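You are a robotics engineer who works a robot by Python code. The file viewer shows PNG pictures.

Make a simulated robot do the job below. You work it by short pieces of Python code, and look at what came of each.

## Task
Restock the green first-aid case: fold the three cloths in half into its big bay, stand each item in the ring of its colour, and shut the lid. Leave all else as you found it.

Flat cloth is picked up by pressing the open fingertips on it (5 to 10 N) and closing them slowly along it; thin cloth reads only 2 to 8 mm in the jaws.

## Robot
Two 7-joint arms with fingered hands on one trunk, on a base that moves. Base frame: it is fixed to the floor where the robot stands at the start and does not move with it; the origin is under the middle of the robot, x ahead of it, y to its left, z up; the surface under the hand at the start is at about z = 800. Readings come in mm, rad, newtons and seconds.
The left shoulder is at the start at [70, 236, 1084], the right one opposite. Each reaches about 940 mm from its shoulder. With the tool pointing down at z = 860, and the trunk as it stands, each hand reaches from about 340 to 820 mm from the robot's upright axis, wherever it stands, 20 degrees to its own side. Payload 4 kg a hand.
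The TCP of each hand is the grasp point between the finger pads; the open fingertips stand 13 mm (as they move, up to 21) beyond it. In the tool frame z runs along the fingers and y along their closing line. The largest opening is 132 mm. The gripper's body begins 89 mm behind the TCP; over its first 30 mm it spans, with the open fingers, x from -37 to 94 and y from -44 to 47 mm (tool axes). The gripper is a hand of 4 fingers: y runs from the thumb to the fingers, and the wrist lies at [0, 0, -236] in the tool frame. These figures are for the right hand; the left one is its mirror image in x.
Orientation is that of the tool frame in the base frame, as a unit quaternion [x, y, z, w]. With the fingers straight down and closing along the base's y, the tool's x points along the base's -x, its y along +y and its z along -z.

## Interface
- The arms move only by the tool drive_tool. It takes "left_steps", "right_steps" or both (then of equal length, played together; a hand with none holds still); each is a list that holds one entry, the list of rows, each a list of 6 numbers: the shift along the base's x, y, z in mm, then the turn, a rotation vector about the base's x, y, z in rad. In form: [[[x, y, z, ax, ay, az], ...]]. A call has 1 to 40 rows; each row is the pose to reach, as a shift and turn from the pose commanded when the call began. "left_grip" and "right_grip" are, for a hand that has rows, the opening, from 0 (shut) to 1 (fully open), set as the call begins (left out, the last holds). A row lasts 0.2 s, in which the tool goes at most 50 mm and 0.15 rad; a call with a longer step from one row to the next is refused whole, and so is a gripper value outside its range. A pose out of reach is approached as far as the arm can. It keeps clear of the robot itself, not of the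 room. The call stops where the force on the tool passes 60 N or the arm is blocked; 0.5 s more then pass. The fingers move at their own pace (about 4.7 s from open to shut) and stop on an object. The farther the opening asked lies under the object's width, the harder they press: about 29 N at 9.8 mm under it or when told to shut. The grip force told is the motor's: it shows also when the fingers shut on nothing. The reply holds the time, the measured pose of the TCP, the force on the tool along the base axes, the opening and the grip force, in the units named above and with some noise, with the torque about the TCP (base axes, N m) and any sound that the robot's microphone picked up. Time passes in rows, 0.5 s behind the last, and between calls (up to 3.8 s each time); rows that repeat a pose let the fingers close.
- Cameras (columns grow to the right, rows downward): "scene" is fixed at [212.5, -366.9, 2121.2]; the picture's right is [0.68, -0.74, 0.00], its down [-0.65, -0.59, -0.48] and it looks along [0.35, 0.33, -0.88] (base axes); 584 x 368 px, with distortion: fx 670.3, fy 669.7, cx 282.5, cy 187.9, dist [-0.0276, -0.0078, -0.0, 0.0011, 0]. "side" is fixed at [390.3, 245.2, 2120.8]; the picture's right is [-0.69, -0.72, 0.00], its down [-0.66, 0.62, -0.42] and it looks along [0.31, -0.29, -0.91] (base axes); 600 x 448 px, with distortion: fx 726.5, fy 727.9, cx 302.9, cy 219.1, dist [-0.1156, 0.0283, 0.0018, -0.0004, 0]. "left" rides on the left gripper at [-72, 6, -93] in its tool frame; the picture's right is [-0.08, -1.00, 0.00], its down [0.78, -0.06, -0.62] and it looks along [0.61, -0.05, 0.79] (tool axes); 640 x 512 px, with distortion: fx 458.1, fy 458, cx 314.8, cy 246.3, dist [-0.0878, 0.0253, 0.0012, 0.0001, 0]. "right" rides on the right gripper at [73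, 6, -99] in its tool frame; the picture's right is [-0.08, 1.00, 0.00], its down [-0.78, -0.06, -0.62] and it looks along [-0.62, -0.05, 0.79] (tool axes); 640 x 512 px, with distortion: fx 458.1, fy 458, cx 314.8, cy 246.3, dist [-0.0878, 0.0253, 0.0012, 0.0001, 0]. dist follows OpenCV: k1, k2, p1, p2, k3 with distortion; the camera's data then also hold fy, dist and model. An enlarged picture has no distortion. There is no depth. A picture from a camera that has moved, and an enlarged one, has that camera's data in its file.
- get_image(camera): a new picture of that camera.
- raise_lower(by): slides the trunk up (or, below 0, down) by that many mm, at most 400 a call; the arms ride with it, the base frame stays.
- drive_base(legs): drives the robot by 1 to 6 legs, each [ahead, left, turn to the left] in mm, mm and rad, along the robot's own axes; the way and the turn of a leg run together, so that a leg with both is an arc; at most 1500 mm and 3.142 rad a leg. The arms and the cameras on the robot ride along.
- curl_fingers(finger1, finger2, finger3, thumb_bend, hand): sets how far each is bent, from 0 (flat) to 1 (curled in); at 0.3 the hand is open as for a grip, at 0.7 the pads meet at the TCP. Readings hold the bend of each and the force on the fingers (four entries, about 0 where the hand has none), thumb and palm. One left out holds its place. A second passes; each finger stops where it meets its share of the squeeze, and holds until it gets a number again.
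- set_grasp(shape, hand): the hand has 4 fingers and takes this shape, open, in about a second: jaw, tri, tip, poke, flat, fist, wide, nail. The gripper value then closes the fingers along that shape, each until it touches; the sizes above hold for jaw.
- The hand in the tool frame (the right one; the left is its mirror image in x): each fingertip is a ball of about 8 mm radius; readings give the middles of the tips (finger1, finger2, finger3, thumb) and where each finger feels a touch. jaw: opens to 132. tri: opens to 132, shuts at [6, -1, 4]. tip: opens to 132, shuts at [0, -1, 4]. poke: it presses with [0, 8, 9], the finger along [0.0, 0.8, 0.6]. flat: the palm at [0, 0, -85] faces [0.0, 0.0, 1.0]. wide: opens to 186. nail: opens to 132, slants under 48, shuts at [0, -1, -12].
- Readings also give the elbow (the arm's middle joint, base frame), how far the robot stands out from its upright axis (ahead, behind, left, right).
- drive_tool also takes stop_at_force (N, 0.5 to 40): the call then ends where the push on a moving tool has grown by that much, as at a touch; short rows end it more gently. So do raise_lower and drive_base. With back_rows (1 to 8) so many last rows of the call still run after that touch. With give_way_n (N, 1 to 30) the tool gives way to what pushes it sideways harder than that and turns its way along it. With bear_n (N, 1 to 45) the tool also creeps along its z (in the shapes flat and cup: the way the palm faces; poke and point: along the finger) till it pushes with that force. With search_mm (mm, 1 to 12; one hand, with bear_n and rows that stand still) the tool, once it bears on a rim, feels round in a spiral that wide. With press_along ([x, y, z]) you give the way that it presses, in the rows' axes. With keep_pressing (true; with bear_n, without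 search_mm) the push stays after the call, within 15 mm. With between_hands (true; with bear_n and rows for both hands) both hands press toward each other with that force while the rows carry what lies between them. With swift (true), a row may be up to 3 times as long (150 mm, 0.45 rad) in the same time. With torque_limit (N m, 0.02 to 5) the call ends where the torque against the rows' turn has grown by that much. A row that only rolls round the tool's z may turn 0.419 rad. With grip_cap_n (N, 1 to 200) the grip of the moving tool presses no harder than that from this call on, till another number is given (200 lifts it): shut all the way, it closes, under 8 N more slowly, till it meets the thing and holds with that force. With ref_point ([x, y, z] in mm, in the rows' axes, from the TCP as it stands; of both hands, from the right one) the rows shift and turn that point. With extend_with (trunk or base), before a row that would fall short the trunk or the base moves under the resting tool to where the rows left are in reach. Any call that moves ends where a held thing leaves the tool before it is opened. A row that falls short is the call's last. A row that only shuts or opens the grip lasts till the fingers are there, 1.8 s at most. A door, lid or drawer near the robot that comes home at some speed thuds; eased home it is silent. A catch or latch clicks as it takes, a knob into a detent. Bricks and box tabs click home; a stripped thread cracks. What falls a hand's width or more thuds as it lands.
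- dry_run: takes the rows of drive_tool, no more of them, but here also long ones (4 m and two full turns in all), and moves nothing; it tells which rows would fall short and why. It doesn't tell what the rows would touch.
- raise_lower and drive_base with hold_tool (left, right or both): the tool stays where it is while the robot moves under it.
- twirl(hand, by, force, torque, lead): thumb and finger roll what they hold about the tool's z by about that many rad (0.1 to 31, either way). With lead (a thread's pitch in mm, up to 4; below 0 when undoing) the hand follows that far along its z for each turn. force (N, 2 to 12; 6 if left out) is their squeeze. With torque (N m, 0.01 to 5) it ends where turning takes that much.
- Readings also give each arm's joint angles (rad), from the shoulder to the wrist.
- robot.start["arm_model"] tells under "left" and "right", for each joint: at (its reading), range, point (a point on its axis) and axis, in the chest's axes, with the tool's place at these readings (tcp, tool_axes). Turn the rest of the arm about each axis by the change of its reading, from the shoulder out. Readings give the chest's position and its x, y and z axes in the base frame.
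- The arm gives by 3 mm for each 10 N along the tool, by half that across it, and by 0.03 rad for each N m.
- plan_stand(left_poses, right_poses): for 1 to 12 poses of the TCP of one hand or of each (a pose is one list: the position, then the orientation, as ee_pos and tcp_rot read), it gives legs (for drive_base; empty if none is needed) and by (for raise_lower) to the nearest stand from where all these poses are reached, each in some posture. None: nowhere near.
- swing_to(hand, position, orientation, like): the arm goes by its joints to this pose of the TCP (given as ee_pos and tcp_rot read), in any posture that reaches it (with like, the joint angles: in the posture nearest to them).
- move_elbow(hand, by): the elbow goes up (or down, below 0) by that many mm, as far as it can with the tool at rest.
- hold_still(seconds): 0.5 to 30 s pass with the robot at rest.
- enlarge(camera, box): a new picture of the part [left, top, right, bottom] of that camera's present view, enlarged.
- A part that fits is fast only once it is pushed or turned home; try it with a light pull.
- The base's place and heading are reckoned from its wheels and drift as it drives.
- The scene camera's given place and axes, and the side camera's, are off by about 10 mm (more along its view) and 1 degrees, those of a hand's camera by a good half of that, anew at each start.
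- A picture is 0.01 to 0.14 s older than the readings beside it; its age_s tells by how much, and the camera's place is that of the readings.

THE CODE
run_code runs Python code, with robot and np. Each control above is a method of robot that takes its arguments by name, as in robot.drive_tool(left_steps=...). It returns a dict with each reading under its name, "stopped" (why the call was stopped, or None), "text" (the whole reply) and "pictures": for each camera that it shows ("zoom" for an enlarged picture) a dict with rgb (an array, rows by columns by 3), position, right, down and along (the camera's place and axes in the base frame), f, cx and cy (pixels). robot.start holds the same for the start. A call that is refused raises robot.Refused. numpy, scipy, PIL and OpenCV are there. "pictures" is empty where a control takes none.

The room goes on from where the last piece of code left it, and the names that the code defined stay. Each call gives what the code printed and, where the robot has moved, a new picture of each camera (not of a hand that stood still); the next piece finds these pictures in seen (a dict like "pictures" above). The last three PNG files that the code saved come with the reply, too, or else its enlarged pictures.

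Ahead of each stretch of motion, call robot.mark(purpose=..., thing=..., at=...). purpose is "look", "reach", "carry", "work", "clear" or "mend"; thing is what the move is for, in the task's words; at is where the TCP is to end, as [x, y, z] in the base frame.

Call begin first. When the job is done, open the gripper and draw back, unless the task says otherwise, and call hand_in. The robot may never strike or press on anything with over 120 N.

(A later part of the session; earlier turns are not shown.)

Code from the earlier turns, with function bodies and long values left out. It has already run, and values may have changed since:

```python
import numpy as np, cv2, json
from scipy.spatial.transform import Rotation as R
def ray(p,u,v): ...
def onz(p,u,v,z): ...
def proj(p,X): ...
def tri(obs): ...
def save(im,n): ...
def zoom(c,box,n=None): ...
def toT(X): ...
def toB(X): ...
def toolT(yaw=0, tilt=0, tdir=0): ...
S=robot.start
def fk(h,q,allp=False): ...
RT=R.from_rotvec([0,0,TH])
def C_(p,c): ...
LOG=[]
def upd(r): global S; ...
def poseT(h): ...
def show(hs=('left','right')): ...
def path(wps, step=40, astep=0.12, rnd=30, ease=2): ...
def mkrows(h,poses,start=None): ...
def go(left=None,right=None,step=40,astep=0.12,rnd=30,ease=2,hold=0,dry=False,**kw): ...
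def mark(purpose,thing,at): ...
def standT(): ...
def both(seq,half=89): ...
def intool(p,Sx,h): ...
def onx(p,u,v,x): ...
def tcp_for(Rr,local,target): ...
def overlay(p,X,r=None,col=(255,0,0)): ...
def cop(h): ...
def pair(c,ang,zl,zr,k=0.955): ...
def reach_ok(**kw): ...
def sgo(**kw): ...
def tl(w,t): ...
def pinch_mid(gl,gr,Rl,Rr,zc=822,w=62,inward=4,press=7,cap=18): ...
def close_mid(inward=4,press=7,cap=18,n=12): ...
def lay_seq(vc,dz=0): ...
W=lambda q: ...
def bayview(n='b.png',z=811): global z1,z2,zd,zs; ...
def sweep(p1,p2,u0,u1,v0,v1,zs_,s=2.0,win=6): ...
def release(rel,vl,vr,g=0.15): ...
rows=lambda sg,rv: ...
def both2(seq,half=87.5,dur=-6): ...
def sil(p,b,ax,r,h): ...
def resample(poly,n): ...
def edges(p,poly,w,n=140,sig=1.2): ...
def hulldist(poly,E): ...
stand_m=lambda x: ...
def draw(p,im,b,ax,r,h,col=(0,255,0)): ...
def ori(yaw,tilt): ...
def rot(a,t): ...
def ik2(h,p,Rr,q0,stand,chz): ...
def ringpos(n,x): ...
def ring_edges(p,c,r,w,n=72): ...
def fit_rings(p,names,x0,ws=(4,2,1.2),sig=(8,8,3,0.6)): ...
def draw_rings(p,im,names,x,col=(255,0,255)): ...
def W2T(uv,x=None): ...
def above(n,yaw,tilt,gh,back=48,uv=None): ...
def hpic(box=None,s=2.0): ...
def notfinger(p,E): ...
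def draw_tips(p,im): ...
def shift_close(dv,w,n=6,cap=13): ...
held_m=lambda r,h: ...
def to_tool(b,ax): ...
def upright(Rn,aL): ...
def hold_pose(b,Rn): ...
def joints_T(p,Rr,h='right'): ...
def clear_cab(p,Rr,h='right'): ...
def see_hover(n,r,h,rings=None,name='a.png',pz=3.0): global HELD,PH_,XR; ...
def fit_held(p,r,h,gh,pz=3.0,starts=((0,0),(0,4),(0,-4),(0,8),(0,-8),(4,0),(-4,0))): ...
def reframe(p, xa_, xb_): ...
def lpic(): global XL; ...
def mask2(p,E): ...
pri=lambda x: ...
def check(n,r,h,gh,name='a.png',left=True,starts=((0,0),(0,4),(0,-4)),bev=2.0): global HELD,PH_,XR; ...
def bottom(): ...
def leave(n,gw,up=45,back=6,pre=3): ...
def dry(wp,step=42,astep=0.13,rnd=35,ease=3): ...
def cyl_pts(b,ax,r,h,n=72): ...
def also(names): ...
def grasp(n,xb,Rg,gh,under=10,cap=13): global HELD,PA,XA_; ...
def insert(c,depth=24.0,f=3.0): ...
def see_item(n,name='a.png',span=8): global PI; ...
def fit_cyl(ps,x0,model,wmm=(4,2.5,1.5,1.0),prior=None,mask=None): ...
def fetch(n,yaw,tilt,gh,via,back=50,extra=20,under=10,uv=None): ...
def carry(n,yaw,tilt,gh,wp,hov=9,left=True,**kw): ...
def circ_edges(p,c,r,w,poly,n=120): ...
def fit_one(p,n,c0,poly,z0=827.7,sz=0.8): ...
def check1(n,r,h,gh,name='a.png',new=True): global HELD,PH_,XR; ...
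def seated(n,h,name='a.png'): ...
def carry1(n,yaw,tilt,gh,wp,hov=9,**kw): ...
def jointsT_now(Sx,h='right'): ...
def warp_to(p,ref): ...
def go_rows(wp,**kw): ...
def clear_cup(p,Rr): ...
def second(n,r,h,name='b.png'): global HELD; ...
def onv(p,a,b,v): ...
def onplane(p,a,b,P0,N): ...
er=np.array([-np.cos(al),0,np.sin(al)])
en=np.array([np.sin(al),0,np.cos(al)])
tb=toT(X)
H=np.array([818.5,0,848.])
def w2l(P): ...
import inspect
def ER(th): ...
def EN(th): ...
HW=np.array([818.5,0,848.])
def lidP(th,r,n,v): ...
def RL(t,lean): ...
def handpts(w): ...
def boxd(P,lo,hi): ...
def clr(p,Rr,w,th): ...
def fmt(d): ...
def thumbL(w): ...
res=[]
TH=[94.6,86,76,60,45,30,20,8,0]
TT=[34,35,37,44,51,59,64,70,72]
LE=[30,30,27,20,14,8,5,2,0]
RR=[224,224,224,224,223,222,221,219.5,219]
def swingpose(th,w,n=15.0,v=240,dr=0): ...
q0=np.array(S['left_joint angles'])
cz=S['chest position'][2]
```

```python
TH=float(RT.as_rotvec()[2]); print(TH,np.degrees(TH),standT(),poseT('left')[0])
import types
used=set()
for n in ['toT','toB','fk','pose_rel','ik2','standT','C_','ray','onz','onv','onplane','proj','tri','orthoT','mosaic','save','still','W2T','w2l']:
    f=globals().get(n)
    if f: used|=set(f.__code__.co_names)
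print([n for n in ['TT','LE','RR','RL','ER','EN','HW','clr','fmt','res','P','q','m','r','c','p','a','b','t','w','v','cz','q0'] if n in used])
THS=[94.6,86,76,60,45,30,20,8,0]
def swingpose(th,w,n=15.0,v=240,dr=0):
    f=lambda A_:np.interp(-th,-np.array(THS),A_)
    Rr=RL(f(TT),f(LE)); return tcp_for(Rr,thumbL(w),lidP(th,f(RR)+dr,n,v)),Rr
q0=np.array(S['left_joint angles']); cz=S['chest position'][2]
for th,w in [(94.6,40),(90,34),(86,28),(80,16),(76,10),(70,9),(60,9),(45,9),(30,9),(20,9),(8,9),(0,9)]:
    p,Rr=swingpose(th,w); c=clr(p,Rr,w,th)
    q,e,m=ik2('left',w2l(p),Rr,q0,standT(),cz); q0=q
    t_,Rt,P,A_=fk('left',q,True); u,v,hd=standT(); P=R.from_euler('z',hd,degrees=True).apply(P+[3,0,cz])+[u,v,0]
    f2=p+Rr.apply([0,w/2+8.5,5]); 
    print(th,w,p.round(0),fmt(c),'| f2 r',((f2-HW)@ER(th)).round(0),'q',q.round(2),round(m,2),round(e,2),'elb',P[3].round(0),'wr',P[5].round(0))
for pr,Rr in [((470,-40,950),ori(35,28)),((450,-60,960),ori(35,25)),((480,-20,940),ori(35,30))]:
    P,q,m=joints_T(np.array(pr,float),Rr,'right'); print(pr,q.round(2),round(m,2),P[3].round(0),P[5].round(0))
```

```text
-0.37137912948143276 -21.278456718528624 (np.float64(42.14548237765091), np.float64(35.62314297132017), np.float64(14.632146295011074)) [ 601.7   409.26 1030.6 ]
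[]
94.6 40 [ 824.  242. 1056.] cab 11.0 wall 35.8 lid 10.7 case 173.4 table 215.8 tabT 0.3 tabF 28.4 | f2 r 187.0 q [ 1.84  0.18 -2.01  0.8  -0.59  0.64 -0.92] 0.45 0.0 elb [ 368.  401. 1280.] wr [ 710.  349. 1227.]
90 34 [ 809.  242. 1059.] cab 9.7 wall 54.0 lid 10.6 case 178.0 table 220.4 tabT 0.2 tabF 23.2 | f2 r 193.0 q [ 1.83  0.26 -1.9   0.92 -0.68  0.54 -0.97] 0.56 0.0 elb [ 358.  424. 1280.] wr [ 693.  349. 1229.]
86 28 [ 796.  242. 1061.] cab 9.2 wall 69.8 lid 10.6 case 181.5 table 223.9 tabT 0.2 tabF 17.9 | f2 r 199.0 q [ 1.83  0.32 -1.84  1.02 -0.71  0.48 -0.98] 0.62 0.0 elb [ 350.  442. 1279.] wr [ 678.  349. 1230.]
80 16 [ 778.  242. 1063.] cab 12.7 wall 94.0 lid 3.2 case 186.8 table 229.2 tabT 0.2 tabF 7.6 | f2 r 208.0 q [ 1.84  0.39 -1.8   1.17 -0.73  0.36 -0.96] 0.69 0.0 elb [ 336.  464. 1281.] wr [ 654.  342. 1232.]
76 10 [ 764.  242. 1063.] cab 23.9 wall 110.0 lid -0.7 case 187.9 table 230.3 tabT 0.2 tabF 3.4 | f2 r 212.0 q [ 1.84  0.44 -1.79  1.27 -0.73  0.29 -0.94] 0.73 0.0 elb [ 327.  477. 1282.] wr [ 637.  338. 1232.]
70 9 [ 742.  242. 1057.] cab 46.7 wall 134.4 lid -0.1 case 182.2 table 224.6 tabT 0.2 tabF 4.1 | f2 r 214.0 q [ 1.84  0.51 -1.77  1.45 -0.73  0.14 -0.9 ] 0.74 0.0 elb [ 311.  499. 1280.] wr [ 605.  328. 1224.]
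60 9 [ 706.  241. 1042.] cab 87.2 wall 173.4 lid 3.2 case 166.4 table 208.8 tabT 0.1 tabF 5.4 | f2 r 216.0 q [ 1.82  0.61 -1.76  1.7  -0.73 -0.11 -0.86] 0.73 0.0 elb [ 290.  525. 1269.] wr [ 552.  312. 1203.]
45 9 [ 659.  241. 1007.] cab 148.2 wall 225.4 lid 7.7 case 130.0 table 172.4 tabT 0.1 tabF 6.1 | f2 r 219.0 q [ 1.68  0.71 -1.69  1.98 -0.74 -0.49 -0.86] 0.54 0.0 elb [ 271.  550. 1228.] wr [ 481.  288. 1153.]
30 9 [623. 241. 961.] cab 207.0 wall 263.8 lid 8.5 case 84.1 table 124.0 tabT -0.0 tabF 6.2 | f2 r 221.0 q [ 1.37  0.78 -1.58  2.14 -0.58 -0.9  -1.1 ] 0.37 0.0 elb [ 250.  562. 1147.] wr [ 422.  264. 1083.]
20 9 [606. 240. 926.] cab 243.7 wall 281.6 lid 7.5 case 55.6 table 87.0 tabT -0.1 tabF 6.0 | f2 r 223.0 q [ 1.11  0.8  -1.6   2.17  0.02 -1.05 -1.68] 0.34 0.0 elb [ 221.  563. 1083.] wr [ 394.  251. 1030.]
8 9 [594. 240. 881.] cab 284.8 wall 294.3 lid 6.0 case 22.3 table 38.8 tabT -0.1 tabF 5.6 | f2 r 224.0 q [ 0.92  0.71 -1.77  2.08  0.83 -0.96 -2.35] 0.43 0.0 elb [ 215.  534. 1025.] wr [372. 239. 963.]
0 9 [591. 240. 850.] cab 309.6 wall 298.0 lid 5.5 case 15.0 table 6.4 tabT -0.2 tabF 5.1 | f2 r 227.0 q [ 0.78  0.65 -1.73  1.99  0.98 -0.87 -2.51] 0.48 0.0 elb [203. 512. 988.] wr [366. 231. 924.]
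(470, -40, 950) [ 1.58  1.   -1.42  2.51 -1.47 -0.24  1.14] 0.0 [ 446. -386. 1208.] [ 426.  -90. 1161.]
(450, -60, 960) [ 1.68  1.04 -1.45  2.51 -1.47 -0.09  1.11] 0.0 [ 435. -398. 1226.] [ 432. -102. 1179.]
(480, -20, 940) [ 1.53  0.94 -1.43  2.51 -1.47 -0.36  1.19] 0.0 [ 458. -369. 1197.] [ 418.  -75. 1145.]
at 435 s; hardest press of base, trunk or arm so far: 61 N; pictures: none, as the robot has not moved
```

```python
print([k for k in S if 'elbow' in k])
for h in ('left','right'):
    E=np.array([toT(l[h+'_elbow']) for l in LOG if h+'_elbow' in l]); print(h,'now',E[-1].round(0),'min',E.min(0).round(0),'max',E.max(0).round(0))
El=np.array([toT(l['left_elbow']) for l in LOG if 'left_elbow' in l]); print(El[np.argsort(-El[:,1])[:12]].round(0))
THS=[94.6,86,76,60,45,30,20,8,0]
TT=[34,33,33,39,47,55,60,65.5,68]
LE=[30,30,23,14,8,3,1,0,0]
RR=[224,224,225,224.5,223,221,220,218.5,218]
for th,w in [(94.6,40),(90,34),(86,28),(82,20),(80,16),(76,10),(70,9),(60,9),(45,9),(30,9),(20,9),(8,9),(0,9)]:
    p,Rr=swingpose(th,w); c=clr(p,Rr,w,th); f2=p+Rr.apply([0,w/2+8.5,5]); print(th,w,p.round(0),fmt(c),'| f2 r',((f2-HW)@ER(th)).round(0))
for pr,Rr in [((540,-120,930),ori(40,25)),((540,-160,920),ori(45,25)),((520,-200,900),ori(50,25)),((540,-60,920),ori(35,20)),((530,-40,930),ori(30,15)),((550,-100,920),ori(40,30))]:
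    P,q,m=joints_T(np.array(pr,float),Rr,'right'); print(pr,q.round(2),round(m,2),P[3].round(0),P[5].round(0),clear_cab(np.array(pr,float),Rr))
```

```text
['left_elbow', 'right_elbow']
left now [ 266.  506. 1356.] min [ 183.   23. 1161.] max [ 410.  694. 1409.]
right now [ 507. -131. 1277.] min [ 196. -610. 1149.] max [ 519.  111. 1366.]
[[ 278.  694. 1193.]
 [ 283.  687. 1201.]
 [ 292.  677. 1206.]
 [ 281.  674. 1231.]
 [ 280.  674. 1230.]
 [ 277.  673. 1236.]
 [ 280.  672. 1232.]
 [ 280.  672. 1233.]
 [ 294.  661. 1230.]
 [ 305.  661. 1211.]
 [ 310.  660. 1201.]
 [ 307.  660. 1208.]]
94.6 40 [ 824.  242. 1056.] cab 11.0 wall 35.8 lid 10.7 case 173.4 table 215.8 tabT 0.3 tabF 28.4 | f2 r 187.0
90 34 [ 809.  242. 1060.] cab 9.7 wall 53.5 lid 10.6 case 179.2 table 221.6 tabT 0.2 tabF 23.3 | f2 r 194.0
86 28 [ 796.  242. 1062.] cab 9.3 wall 68.9 lid 10.6 case 183.5 table 225.9 tabT 0.2 tabF 18.2 | f2 r 201.0
82 20 [ 783.  242. 1064.] cab 8.1 wall 84.9 lid 7.5 case 188.9 table 231.3 tabT 0.2 tabF 11.4 | f2 r 207.0
80 16 [ 777.  242. 1065.] cab 10.5 wall 92.8 lid 4.9 case 191.1 table 233.5 tabT 0.2 tabF 8.5 | f2 r 210.0
76 10 [ 764.  242. 1065.] cab 21.2 wall 108.7 lid 1.5 case 193.3 table 235.7 tabT 0.1 tabF 5.3 | f2 r 215.0
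70 9 [ 741.  241. 1059.] cab 44.2 wall 132.9 lid 3.2 case 188.3 table 230.7 tabT 0.1 tabF 5.2 | f2 r 217.0
60 9 [ 705.  241. 1044.] cab 85.0 wall 171.6 lid 7.4 case 173.0 table 215.4 tabT 0.1 tabF 5.9 | f2 r 219.0
45 9 [ 658.  241. 1008.] cab 146.5 wall 223.7 lid 9.5 case 134.9 table 177.3 tabT 0.0 tabF 6.3 | f2 r 221.0
30 9 [623. 240. 962.] cab 204.7 wall 263.0 lid 7.5 case 88.4 table 127.6 tabT -0.0 tabF 6.1 | f2 r 222.0
20 9 [606. 240. 927.] cab 241.3 wall 280.7 lid 6.5 case 59.1 table 90.2 tabT -0.1 tabF 5.9 | f2 r 224.0
8 9 [594. 240. 881.] cab 282.0 wall 293.3 lid 5.0 case 24.3 table 42.4 tabT -0.1 tabF 5.3 | f2 r 225.0
0 9 [591. 240. 851.] cab 307.0 wall 297.0 lid 4.5 case 14.3 table 10.5 tabT -0.2 tabF 4.5 | f2 r 227.0
(540, -120, 930) [ 2.04  1.35 -2.03  2.43 -1.14 -0.18  0.59] 0.09 [ 348. -471. 1236.] [ 464. -184. 1144.] (293, 290, np.float64(0.09))
(540, -160, 920) [ 1.87  1.52 -1.87  2.38 -1.15 -0.12  0.31] 0.13 [ 302. -496. 1207.] [ 469. -231. 1134.] (312, 303, np.float64(0.13))
(520, -200, 900) [ 0.9   1.71 -1.03  2.37 -0.99 -0.06  0.05] 0.14 [ 251. -512. 1226.] [ 456. -276. 1114.] (354, 339, np.float64(0.14))
(540, -60, 920) [ 2.06  1.   -2.1   2.37 -1.11 -0.18  0.95] 0.15 [ 426. -393. 1287.] [ 474. -106. 1142.] (268, 269, np.float64(0.15))
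(530, -40, 930) [ 2.14  0.83 -2.14  2.33 -1.11 -0.06  1.17] 0.18 [ 445. -347. 1325.] [ 477.  -71. 1158.] (256, 267, np.float64(0.18))
(550, -100, 920) [ 1.83  1.36 -1.89  2.43 -1.05 -0.3   0.55] 0.08 [ 351. -471. 1218.] [ 460. -176. 1125.] (296, 289, np.float64(0.08))
at 435 s; hardest press of base, trunk or arm so far: 61 N; pictures: none, as the robot has not moved
```

```python
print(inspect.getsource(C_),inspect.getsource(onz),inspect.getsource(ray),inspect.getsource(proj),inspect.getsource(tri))
cs=C_(P_scene,'scene')
for px in [(54,81),(194,25),(122,203)]:
    try: print(px,onz(cs,px,0),onz(cs,px,802))
    except Exception as e: print(e)
Rh=RL(34,30)
pA=w2l(tcp_for(RL(30,24),thumbL(40),lidP(94.6,243,-35,312)))
pB=w2l(tcp_for(Rh,thumbL(40),lidP(94.6,229,21,284)))
print(pA,pB)
Lw=[(pA,RL(30,24)),(pB,Rh)]
Rw=[((625,105,950),ori(28,10)),((535,-40,925),ori(32,15))]
r=go(left=Lw,right=Rw,dry=True,step=30,rnd=25)
pp=path({'left':[poseT('left')]+Lw,'right':[poseT('right')]+[(np.array(a,float),b) for a,b in Rw]},30,.12,25,2)
for (p,Rr),(p2,R2) in zip(pp['left'],pp['right']): print(p.round(0),p2.round(0),fmt(clr(p+[1,11.5,-1],Rr,40,94.6)))
```

```text
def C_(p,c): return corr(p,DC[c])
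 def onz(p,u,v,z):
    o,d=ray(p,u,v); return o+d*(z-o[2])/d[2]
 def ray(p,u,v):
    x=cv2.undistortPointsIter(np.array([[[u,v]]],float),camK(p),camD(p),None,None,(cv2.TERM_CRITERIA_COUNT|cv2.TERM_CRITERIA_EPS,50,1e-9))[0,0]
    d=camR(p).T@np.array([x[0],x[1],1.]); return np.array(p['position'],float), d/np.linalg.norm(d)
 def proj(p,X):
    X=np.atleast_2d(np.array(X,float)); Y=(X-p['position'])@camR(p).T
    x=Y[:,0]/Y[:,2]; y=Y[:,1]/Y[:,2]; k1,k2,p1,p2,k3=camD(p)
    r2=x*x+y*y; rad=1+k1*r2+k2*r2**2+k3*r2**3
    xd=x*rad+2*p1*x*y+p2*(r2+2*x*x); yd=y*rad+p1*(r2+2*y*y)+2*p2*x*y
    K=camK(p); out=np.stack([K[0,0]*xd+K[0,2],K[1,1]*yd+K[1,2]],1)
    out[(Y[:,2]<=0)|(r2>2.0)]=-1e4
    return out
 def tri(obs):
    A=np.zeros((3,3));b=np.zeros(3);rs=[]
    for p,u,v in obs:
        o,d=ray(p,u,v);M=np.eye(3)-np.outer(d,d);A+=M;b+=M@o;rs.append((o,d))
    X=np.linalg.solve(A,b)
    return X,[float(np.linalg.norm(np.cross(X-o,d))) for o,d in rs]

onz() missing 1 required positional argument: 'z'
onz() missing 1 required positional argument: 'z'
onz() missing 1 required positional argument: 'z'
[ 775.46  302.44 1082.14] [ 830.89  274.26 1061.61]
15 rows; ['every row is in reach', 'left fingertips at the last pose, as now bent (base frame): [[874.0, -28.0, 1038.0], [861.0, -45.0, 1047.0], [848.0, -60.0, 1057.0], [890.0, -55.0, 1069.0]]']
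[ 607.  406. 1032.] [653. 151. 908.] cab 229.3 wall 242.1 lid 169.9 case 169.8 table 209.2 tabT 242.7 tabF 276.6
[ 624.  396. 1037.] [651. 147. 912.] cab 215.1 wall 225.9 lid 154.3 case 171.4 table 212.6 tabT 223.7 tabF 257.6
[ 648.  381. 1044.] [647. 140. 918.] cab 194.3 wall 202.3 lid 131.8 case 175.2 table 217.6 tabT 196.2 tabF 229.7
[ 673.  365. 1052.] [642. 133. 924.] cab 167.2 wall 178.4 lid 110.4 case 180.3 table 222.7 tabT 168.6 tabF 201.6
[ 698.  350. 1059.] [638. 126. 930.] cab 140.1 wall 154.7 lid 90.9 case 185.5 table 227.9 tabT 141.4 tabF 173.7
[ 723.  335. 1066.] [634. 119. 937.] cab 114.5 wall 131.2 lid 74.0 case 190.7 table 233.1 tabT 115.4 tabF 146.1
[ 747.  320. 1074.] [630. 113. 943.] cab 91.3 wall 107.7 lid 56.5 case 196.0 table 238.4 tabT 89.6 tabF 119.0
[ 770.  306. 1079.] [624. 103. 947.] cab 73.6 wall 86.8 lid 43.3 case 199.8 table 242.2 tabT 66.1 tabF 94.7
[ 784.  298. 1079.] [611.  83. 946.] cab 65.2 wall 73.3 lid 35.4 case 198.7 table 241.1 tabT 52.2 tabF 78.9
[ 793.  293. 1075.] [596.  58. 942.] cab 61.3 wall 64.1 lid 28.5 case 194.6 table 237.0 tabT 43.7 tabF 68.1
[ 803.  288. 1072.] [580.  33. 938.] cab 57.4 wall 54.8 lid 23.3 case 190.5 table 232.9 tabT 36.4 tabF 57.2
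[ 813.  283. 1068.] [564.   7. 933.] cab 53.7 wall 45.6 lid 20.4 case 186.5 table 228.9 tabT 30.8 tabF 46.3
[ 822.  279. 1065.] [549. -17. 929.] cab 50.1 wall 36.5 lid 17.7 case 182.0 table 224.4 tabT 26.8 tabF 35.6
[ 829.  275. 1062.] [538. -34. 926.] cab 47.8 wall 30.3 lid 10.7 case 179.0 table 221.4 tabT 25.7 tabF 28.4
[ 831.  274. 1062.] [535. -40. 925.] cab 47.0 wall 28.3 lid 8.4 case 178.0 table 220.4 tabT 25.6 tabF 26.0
at 435 s; hardest press of base, trunk or arm so far: 61 N; pictures: scene, side
```

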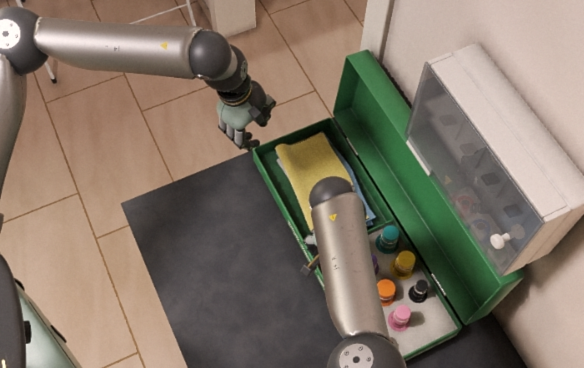

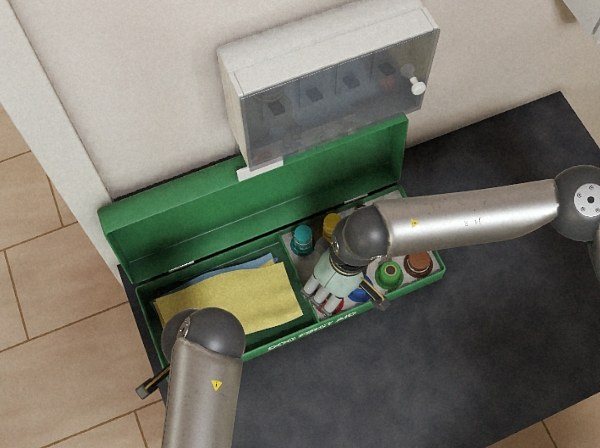

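```python
for px in [(54,81),(194,25),(122,203)]: print(px,onz(cs,*px,0).round(0),onz(cs,*px,802).round(0))
pB=w2l(tcp_for(Rh,thumbL(42),lidP(94.6,229,19,280)))
Lw=[(pA,RL(30,24)),(pB,Rh)]
mark('reach','lid of the first-aid case',pB)
r=sgo(left=Lw,right=Rw,step=30,rnd=25,left_grip=42/132,right_grip=0.75)
print(r['stopped']); show()
```

```text
(54, 81) [ 791. 1418.    0.] [574. 743. 802.]
(194, 25) [1371. 1228.    0.] [934. 625. 802.]
(122, 203) [625. 802.   0.] [471. 360. 802.]
None
t 438.9 stopped: None base [52.2, 17.9, -0.116] chest z 1200.7
left uvz [ 827.8  269.6 1061.4] z [ 0.48 -0.49 -0.72] y [-0.83  0.   -0.56] F [-0.1  0.1 -0.5] w 40.0 g 0.1 ff [0.1, 0.0, 0.0, 0.1, 0.0, 0.1]
    q [ 1.82  0.22 -1.94  0.73 -0.7   0.68 -1.06] tips [[-23.0, 28.6, 4.7], [-0.2, 28.1, 5.7], [22.3, 29.5, 4.7], [0.3, -30.2, 3.6]]
right uvz [534.8 -40.1 924.9] z [ 0.21  0.14 -0.97] y [-0.53  0.85  0.  ] F [ 0.2  0.1 -0.1] w 98.2 g 0.1 ff [0.1, 0.1, 0.0, 0.1, 0.0, 0.1]
    q [ 1.99  0.87 -1.96  2.32 -1.23 -0.08  1.12] tips [[22.9, 57.4, 4.8], [0.1, 56.6, 6.0], [-22.9, 57.0, 6.5], [-0.5, -59.7, 3.7]]
at 439 s; hardest press of base, trunk or arm so far: 61 N; pictures: scene, right, left, side
```

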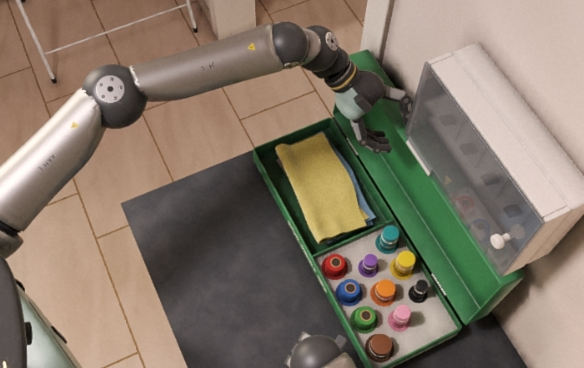

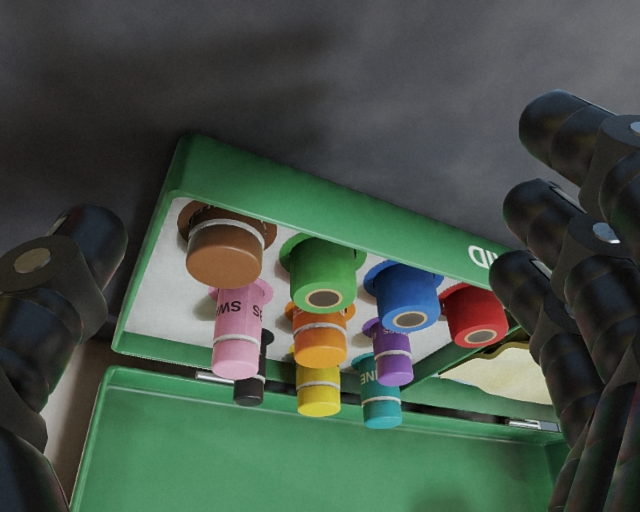

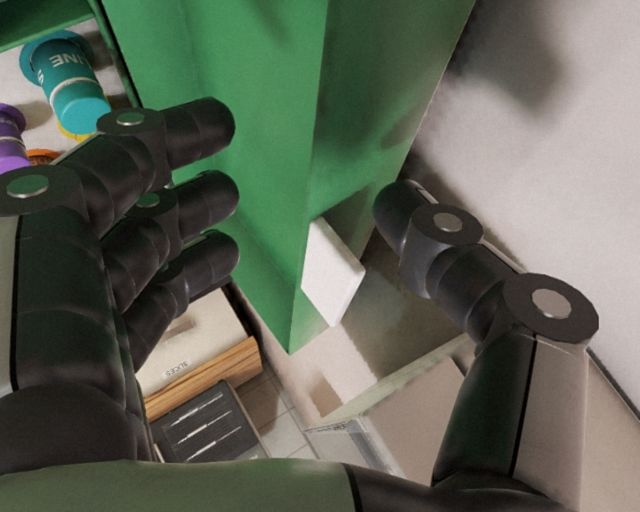

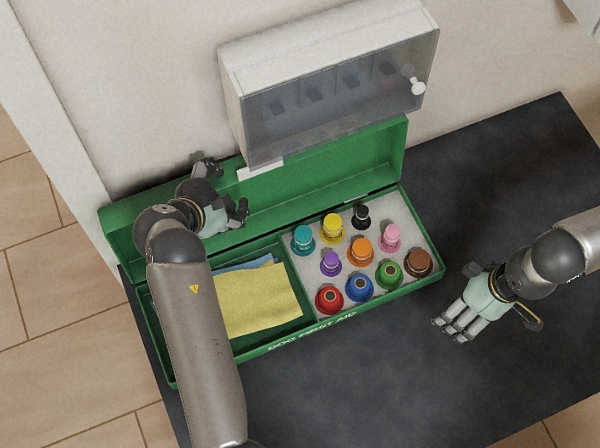

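```python
pl=C_(seen['left'],'left')
im=cv2.resize(seen['left']['rgb'],None,fx=2,fy=2).copy()
def dr(pic,im,A,B,col,sc=2):
    X=np.array([toB(A+(B-A)*s) for s in np.linspace(0,1,12)]) if False else np.array([A+(B-A)*s for s in np.linspace(0,1,12)])
    px=proj(pic,X); 
    for a,b in zip(px[:-1],px[1:]):
        if a[0]>-9e3 and b[0]>-9e3: cv2.line(im,tuple(np.round((a+.5)*sc).astype(int)),tuple(np.round((b+.5)*sc).astype(int)),col,1)
print(pl['position'])
for a,b in [((205,1.5,253),(234,1.5,253)),((234,1.5,253),(234,1.5,174)),((234,1.5,253),(234,6,253)),((205,1.5,174),(234,1.5,174)),((204,0,400),(204,0,-60)),((204,51,400),(204,51,-60))]:
    dr(pl,im,w2l(lidP(94.6,*a)),w2l(lidP(94.6,*b)),(255,0,0))
for a,b in [((811,238.7,1120),(907,238.7,1120)),((811,238.7,1120),(811,-60,1120)),((811,238.7,1120),(811,238.7,1320))]: dr(pl,im,w2l(a),w2l(b),(0,0,255))
p,Rr=poseT('left')
for tp in S['left_fingertips']:
    X=p+Rr.apply(tp); px=proj(pl,X)[0]; d=np.linalg.norm(X-pl['position']); cv2.circle(im,tuple(np.round((px+.5)*2).astype(int)),int(2*458*8.5/d),(255,255,0),1)
save(im,'ov.png')
z1=zoom('scene',[250,100,470,368],'zs.png')
z2=zoom('side',[130,120,330,300],'zd.png')
```

```text
[ 878.71   78.6  1110.61]
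at 439 s; hardest press of base, trunk or arm so far: 61 N; pictures: ov.png, zs.png, zd.png
```

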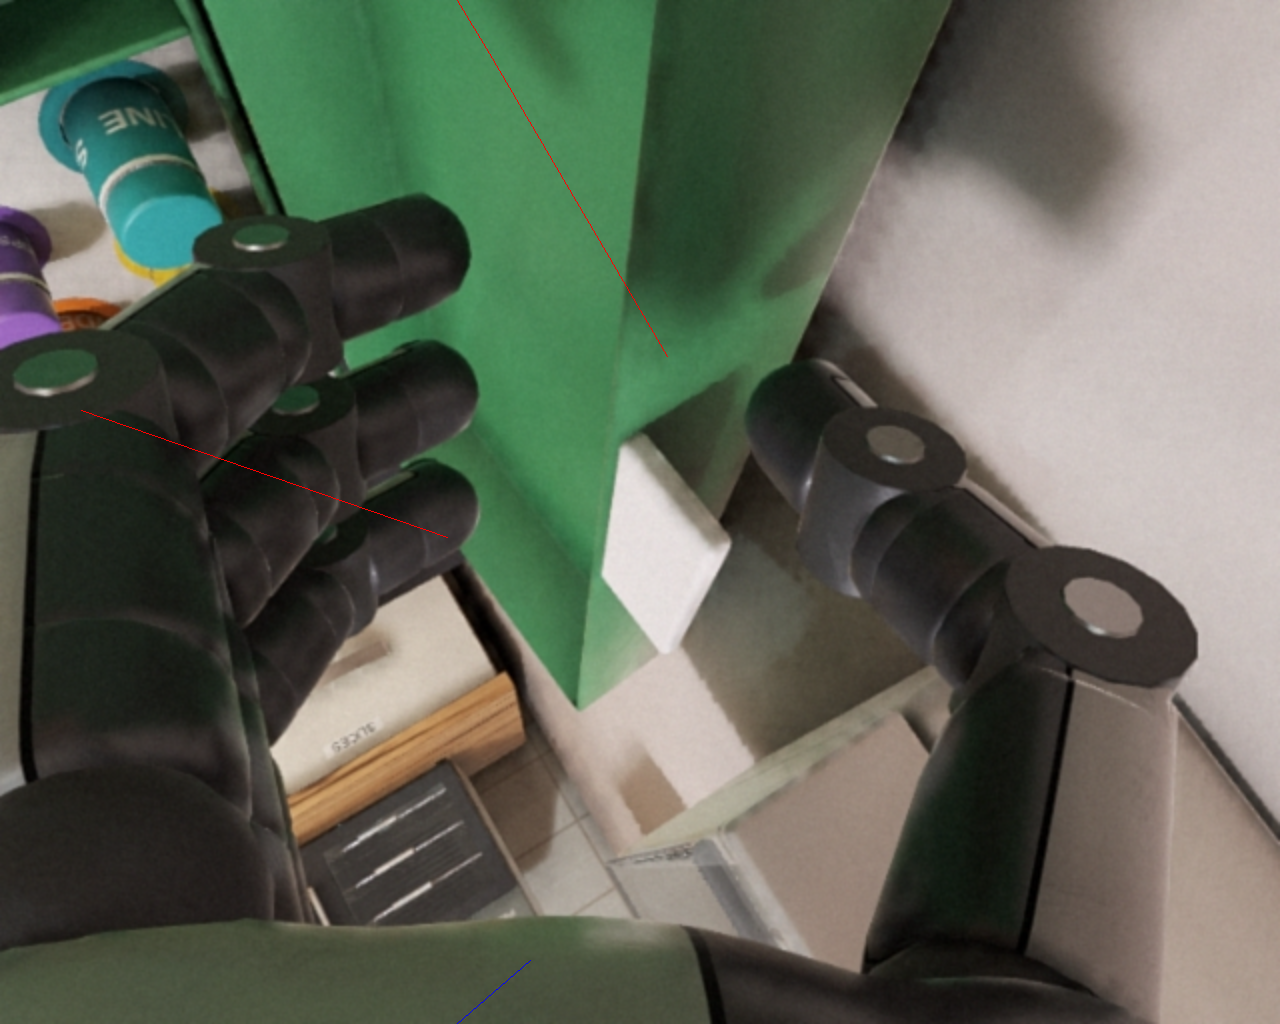

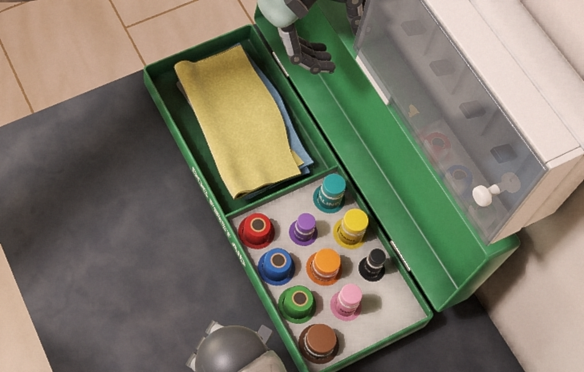

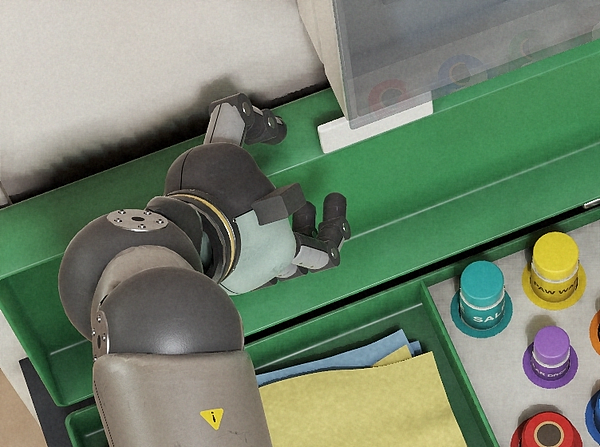

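```python
def dr(pic,im,A,B,col,sc=2):
    X=toB(np.array([A+(B-A)*s for s in np.linspace(0,1,12)])); px=proj(pic,X)
    for a,b in zip(px[:-1],px[1:]):
        if a[0]>-9e3 and b[0]>-9e3: cv2.line(im,tuple(np.round((a+.5)*sc).astype(int)),tuple(np.round((b+.5)*sc).astype(int)),col,1)
im=cv2.resize(seen['left']['rgb'],None,fx=2,fy=2).copy()
for a,b in [((205,1.5,253),(234,1.5,253)),((234,1.5,253),(234,1.5,174)),((234,1.5,253),(234,6,253)),((205,1.5,174),(234,1.5,174)),((204,0,400),(204,0,-60)),((204,51,400),(204,51,-60))]:
    dr(pl,im,w2l(lidP(94.6,*a)),w2l(lidP(94.6,*b)),(255,0,0))
for a,b in [((811,238.7,1120),(907,238.7,1120)),((811,238.7,1120),(811,-60,1120)),((811,238.7,1120),(811,238.7,1320))]: dr(pl,im,w2l(a),w2l(b),(0,0,255))
p,Rr=poseT('left')
for tp in S['left_fingertips']:
    X=toB(p+Rr.apply(tp)); px=proj(pl,X)[0]; d=np.linalg.norm(X-pl['position']); cv2.circle(im,tuple(np.round((px+.5)*2).astype(int)),int(2*458*8.5/d),(255,255,0),1)
save(im,'ov.png')
zc=C_(z2,'side'); im2=cv2.resize(z2['rgb'],None,fx=2,fy=2).copy()
def l2w(P):
    X=np.array(P,float)
    for i in range(4): X=X+(P-w2l(X))
    return X
for tp in S['left_fingertips']:
    X=toB(l2w(p+Rr.apply(tp))); px=proj(zc,X)[0]; d=np.linalg.norm(X-zc['position']); cv2.circle(im2,tuple(np.round((px+.5)*2).astype(int)),int(2*zc['f']*8.5/d),(255,255,0),1)
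for a,b in [((205,1.5,253),(234,1.5,253)),((234,1.5,253),(234,1.5,174)),((204,0,400),(204,0,-60))]: dr(zc,im2,lidP(94.6,*a),lidP(94.6,*b),(255,0,0))
save(im2,'ov2.png')
z3=zoom('scene',[340,75,450,185]); zc3=C_(z3,'scene'); im3=cv2.resize(z3['rgb'],None,fx=2,fy=2).copy()
for tp in S['left_fingertips']:
    X=toB(l2w(p+Rr.apply(tp))); px=proj(zc3,X)[0]; d=np.linalg.norm(X-zc3['position']); cv2.circle(im3,tuple(np.round((px+.5)*2).astype(int)),int(2*zc3['f']*8.5/d),(255,255,0),1)
for a,b in [((205,1.5,253),(234,1.5,253)),((234,1.5,253),(234,1.5,174)),((204,0,400),(204,0,-60))]: dr(zc3,im3,lidP(94.6,*a),lidP(94.6,*b),(255,0,0))
save(im3,'ov3.png')
```

```text
at 439 s; hardest press of base, trunk or arm so far: 61 N; pictures: ov.png, ov2.png, ov3.png
```

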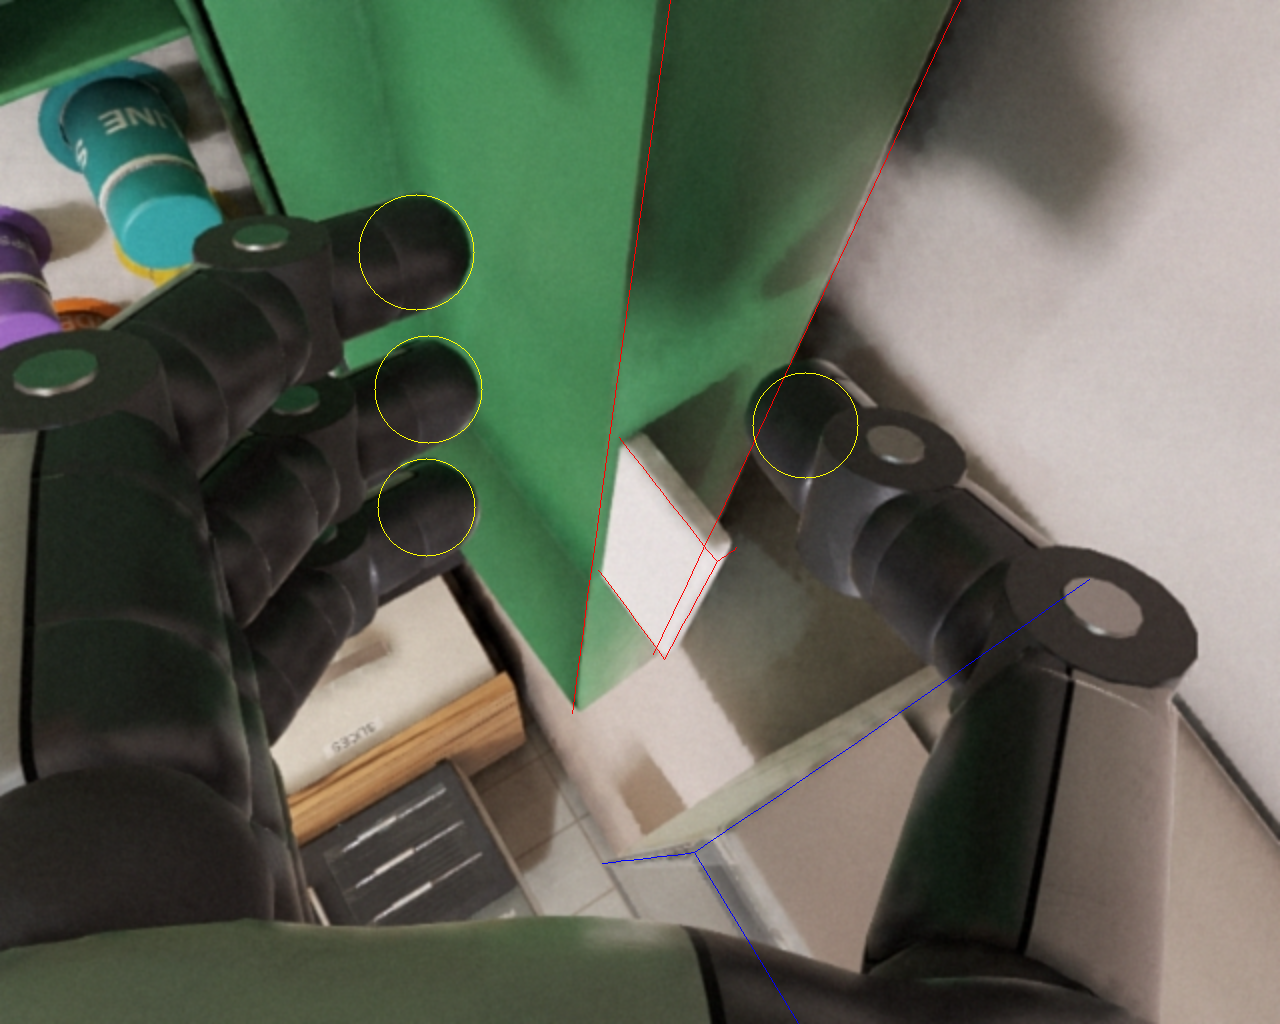

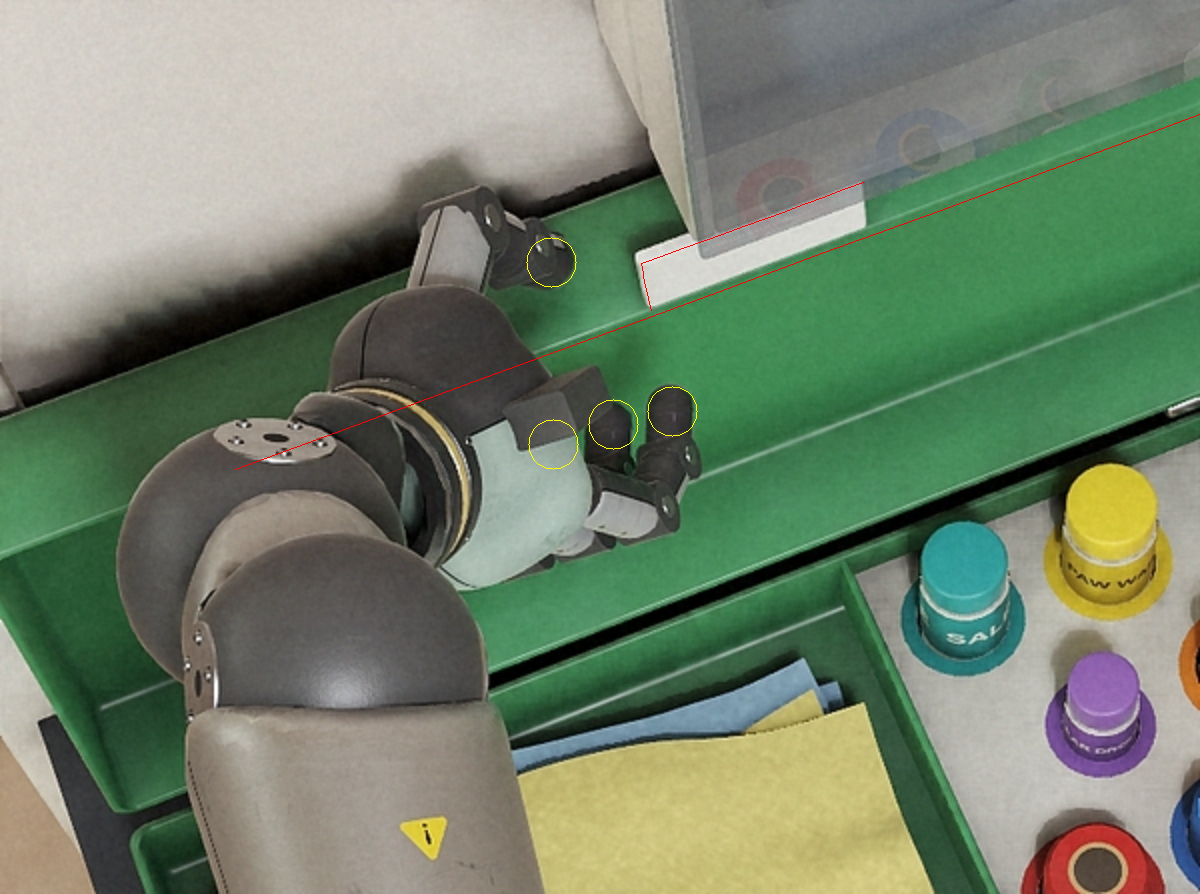

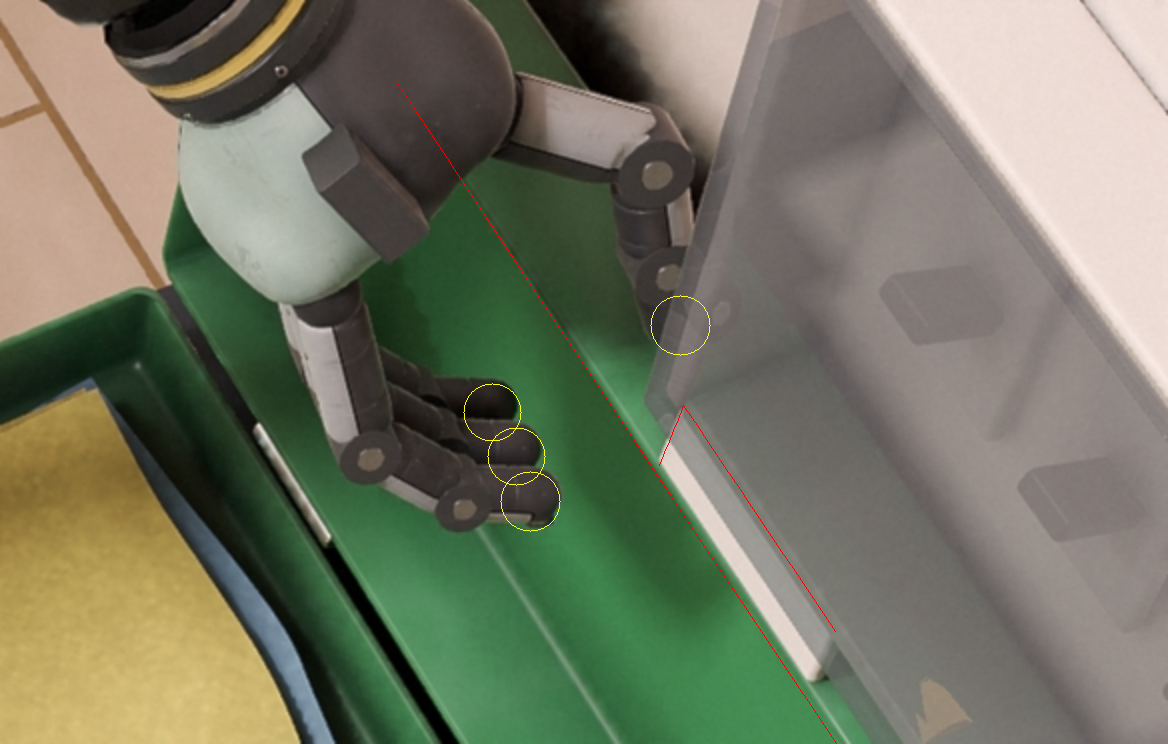

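```python
def wl(pr): return (w2l(pr[0]),pr[1])
W=40
wp=[wl(swingpose(94.6,W,n=20,v=256,dr=1)),wl(swingpose(94.6,W,n=19,v=242))]+[wl(swingpose(th,W,v=241)) for th in (93,90,87,84)]
pp=path({'left':[poseT('left')]+wp},5,.12,5,2)['left']
for p,Rr in pp:
    pw=l2w(p); tpos=pw+Rr.apply(thumbL(W)); d=tpos-HW; rad=np.hypot(d[0],d[2]); thl=min(94.6,np.degrees(np.arctan2(d[2],-d[0])-np.arcsin(15/rad)))
    print(p.round(0),round(thl,1),fmt(clr(pw,Rr,W,thl)))
args={'left_steps':mkrows('left',pp)}
t=robot.dry_run(**args)['text']; print(t[:100])
if t.startswith('every row is in reach'):
    mark('work','lid of the first-aid case',pp[-1][0])
    r=upd(robot.drive_tool(**args,stop_at_force=8)); print(r['stopped']); print(r['text']); show(['left'])
```

```text
[ 828.  269. 1061.] 94.6 cab 41.9 wall 32.3 lid 12.5 case 177.7 table 220.1 tabT 18.9 tabF 28.8
[ 828.  265. 1061.] 94.6 cab 39.1 wall 32.1 lid 12.2 case 177.1 table 219.5 tabT 16.1 tabF 28.2
[ 828.  260. 1060.] 94.6 cab 35.1 wall 31.7 lid 11.8 case 176.3 table 218.7 tabT 12.3 tabF 27.9
[ 829.  255. 1059.] 94.6 cab 31.1 wall 31.4 lid 11.3 case 175.5 table 217.9 tabT 9.0 tabF 25.8
[ 829.  251. 1058.] 94.6 cab 27.5 wall 31.0 lid 10.9 case 174.7 table 217.1 tabT 6.6 tabF 24.3
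[ 829.  246. 1058.] 94.6 cab 23.6 wall 30.9 lid 10.7 case 174.0 table 216.4 tabT 5.2 tabF 23.8
[ 829.  241. 1057.] 94.6 cab 19.6 wall 31.2 lid 10.9 case 173.6 table 216.0 tabT 4.9 tabF 24.1
[ 828.  236. 1057.] 94.6 cab 15.8 wall 31.7 lid 10.9 case 173.3 table 215.7 tabT 4.3 tabF 24.8
[ 826.  233. 1057.] 94.6 cab 13.1 wall 34.0 lid 10.8 case 173.4 table 215.8 tabT 2.0 tabF 26.8
[ 822.  232. 1058.] 94.0 cab 11.9 wall 38.2 lid 10.7 case 173.9 table 216.3 tabT 0.3 tabF 28.5
[ 817.  231. 1058.] 92.7 cab 11.4 wall 43.1 lid 10.6 case 174.6 table 217.0 tabT 0.3 tabF 28.9
[ 812.  231. 1059.] 91.4 cab 11.0 wall 48.0 lid 10.6 case 175.2 table 217.6 tabT 0.2 tabF 29.2
[ 807.  232. 1059.] 90.2 cab 10.8 wall 52.8 lid 10.6 case 175.8 table 218.2 tabT 0.2 tabF 29.4
[ 802.  232. 1060.] 88.9 cab 10.7 wall 57.7 lid 10.6 case 176.3 table 218.7 tabT 0.2 tabF 29.6
[ 797.  232. 1060.] 87.6 cab 10.6 wall 62.6 lid 10.6 case 176.7 table 219.1 tabT 0.2 tabF 29.8
[ 792.  232. 1060.] 86.4 cab 10.4 wall 67.6 lid 10.6 case 177.0 table 219.4 tabT 0.2 tabF 30.0
[ 787.  232. 1060.] 85.1 cab 10.0 wall 72.5 lid 10.7 case 177.4 table 219.8 tabT 0.2 tabF 30.3
[ 783.  232. 1060.] 84.3 cab 9.8 wall 75.8 lid 10.8 case 177.6 table 220.0 tabT 0.2 tabF 30.4
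[ 782.  232. 1060.] 84.0 cab 9.7 wall 76.9 lid 10.8 case 177.7 table 220.1 tabT 0.2 tabF 30.4
every row is in reach
left fingertips at the last pose, as now bent (base frame): [[805.0, -46.0, 10
None
clock: 443.2
left_ee_pos: [813.0, -67.9, 1059.4]
left_tcp_rot: [-0.466, 0.805, -0.365, -0.042]
left_contact_force: [0.8, 0.2, -0.1]
left_moment: [-0.05, 0.02, 0.03]
left_grip_width: 41.5
left_grasp_force: 0.0
left_shape: jaw
left_bend: [0.57, 0.57, 0.57, 0.57]
left_finger forces: [0.0, 0.1, 0.1, 0.0, 0.9, 0.1]
left_fingertips: [[-23.0, 28.6, 4.7], [-0.2, 28.1, 5.7], [22.3, 29.5, 4.7], [0.0, -29.6, 2.8]]
left_touch: [-, -, -, [2.5, -25.4, -7.7]]
left_joint angles: [1.848, 0.367, -1.831, 1.119, -0.745, 0.435, -0.953]
left_elbow: [481.9, 298.9, 1285.0]
right_ee_pos: [483.8, -231.4, 924.8]
right_tcp_rot: [-0.092, 0.987, 0.013, 0.128]
right_contact_force: [0.1, -0.1, -0.2]
right_moment: [0.05, -0.01, 0.01]
right_grip_width: 98.2
right_grasp_force: 0.1
right_shape: jaw
right_bend: [0.4, 0.4, 0.4, 0.41]
right_finger forces: [0.0, 0.2, 0.0, 0.1, 0.1, 0.0]
right_fingertips: [[22.9, 57.4, 4.8], [0.1, 56.6, 6.0], [-22.9, 57.0, 6.5], [-0.5, -59.7, 3.7]]
right_joint angles: [1.986, 0.871, -1.957, 2.321, -1.232, -0.084, 1.119]
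right_elbow: [294.0, -498.8, 1288.9]
left joints allow a turn about the tool's z of: [2.618, -4.538]
trunk travel left (down, up): [-680.0, 260.0]
robot x, y, heading: [52.2, 17.9, -0.116]
stands out: [820.0, 290.0, 410.0, 560.0]
chest position: [57.0, 13.5, 1200.7]
chest axes: [[0.9933, -0.1154, -0.0042], [0.1154, 0.9933, 0.0006], [0.0041, -0.0011, 1.0]]
hardest press of base, trunk or arm so far: 61 N
stops so far: 2
t 443.2 stopped: None base [52.2, 17.9, -0.116] chest z 1200.7
left uvz [ 782.2  231.8 1059.4] z [ 0.48 -0.48 -0.73] y [-0.84 -0.   -0.55] F [ 0.7  0.5 -0.1] w 41.5 g 0.0 ff [0.0, 0.1, 0.1, 0.0, 0.9, 0.1]
    q [ 1.85  0.37 -1.83  1.12 -0.74  0.43 -0.95] tips [[-23.0, 28.6, 4.7], [-0.2, 28.1, 5.7], [22.3, 29.5, 4.7], [0.0, -29.6, 2.8]]
at 443 s; hardest press of base, trunk or arm so far: 61 N; pictures: scene, left, side
```

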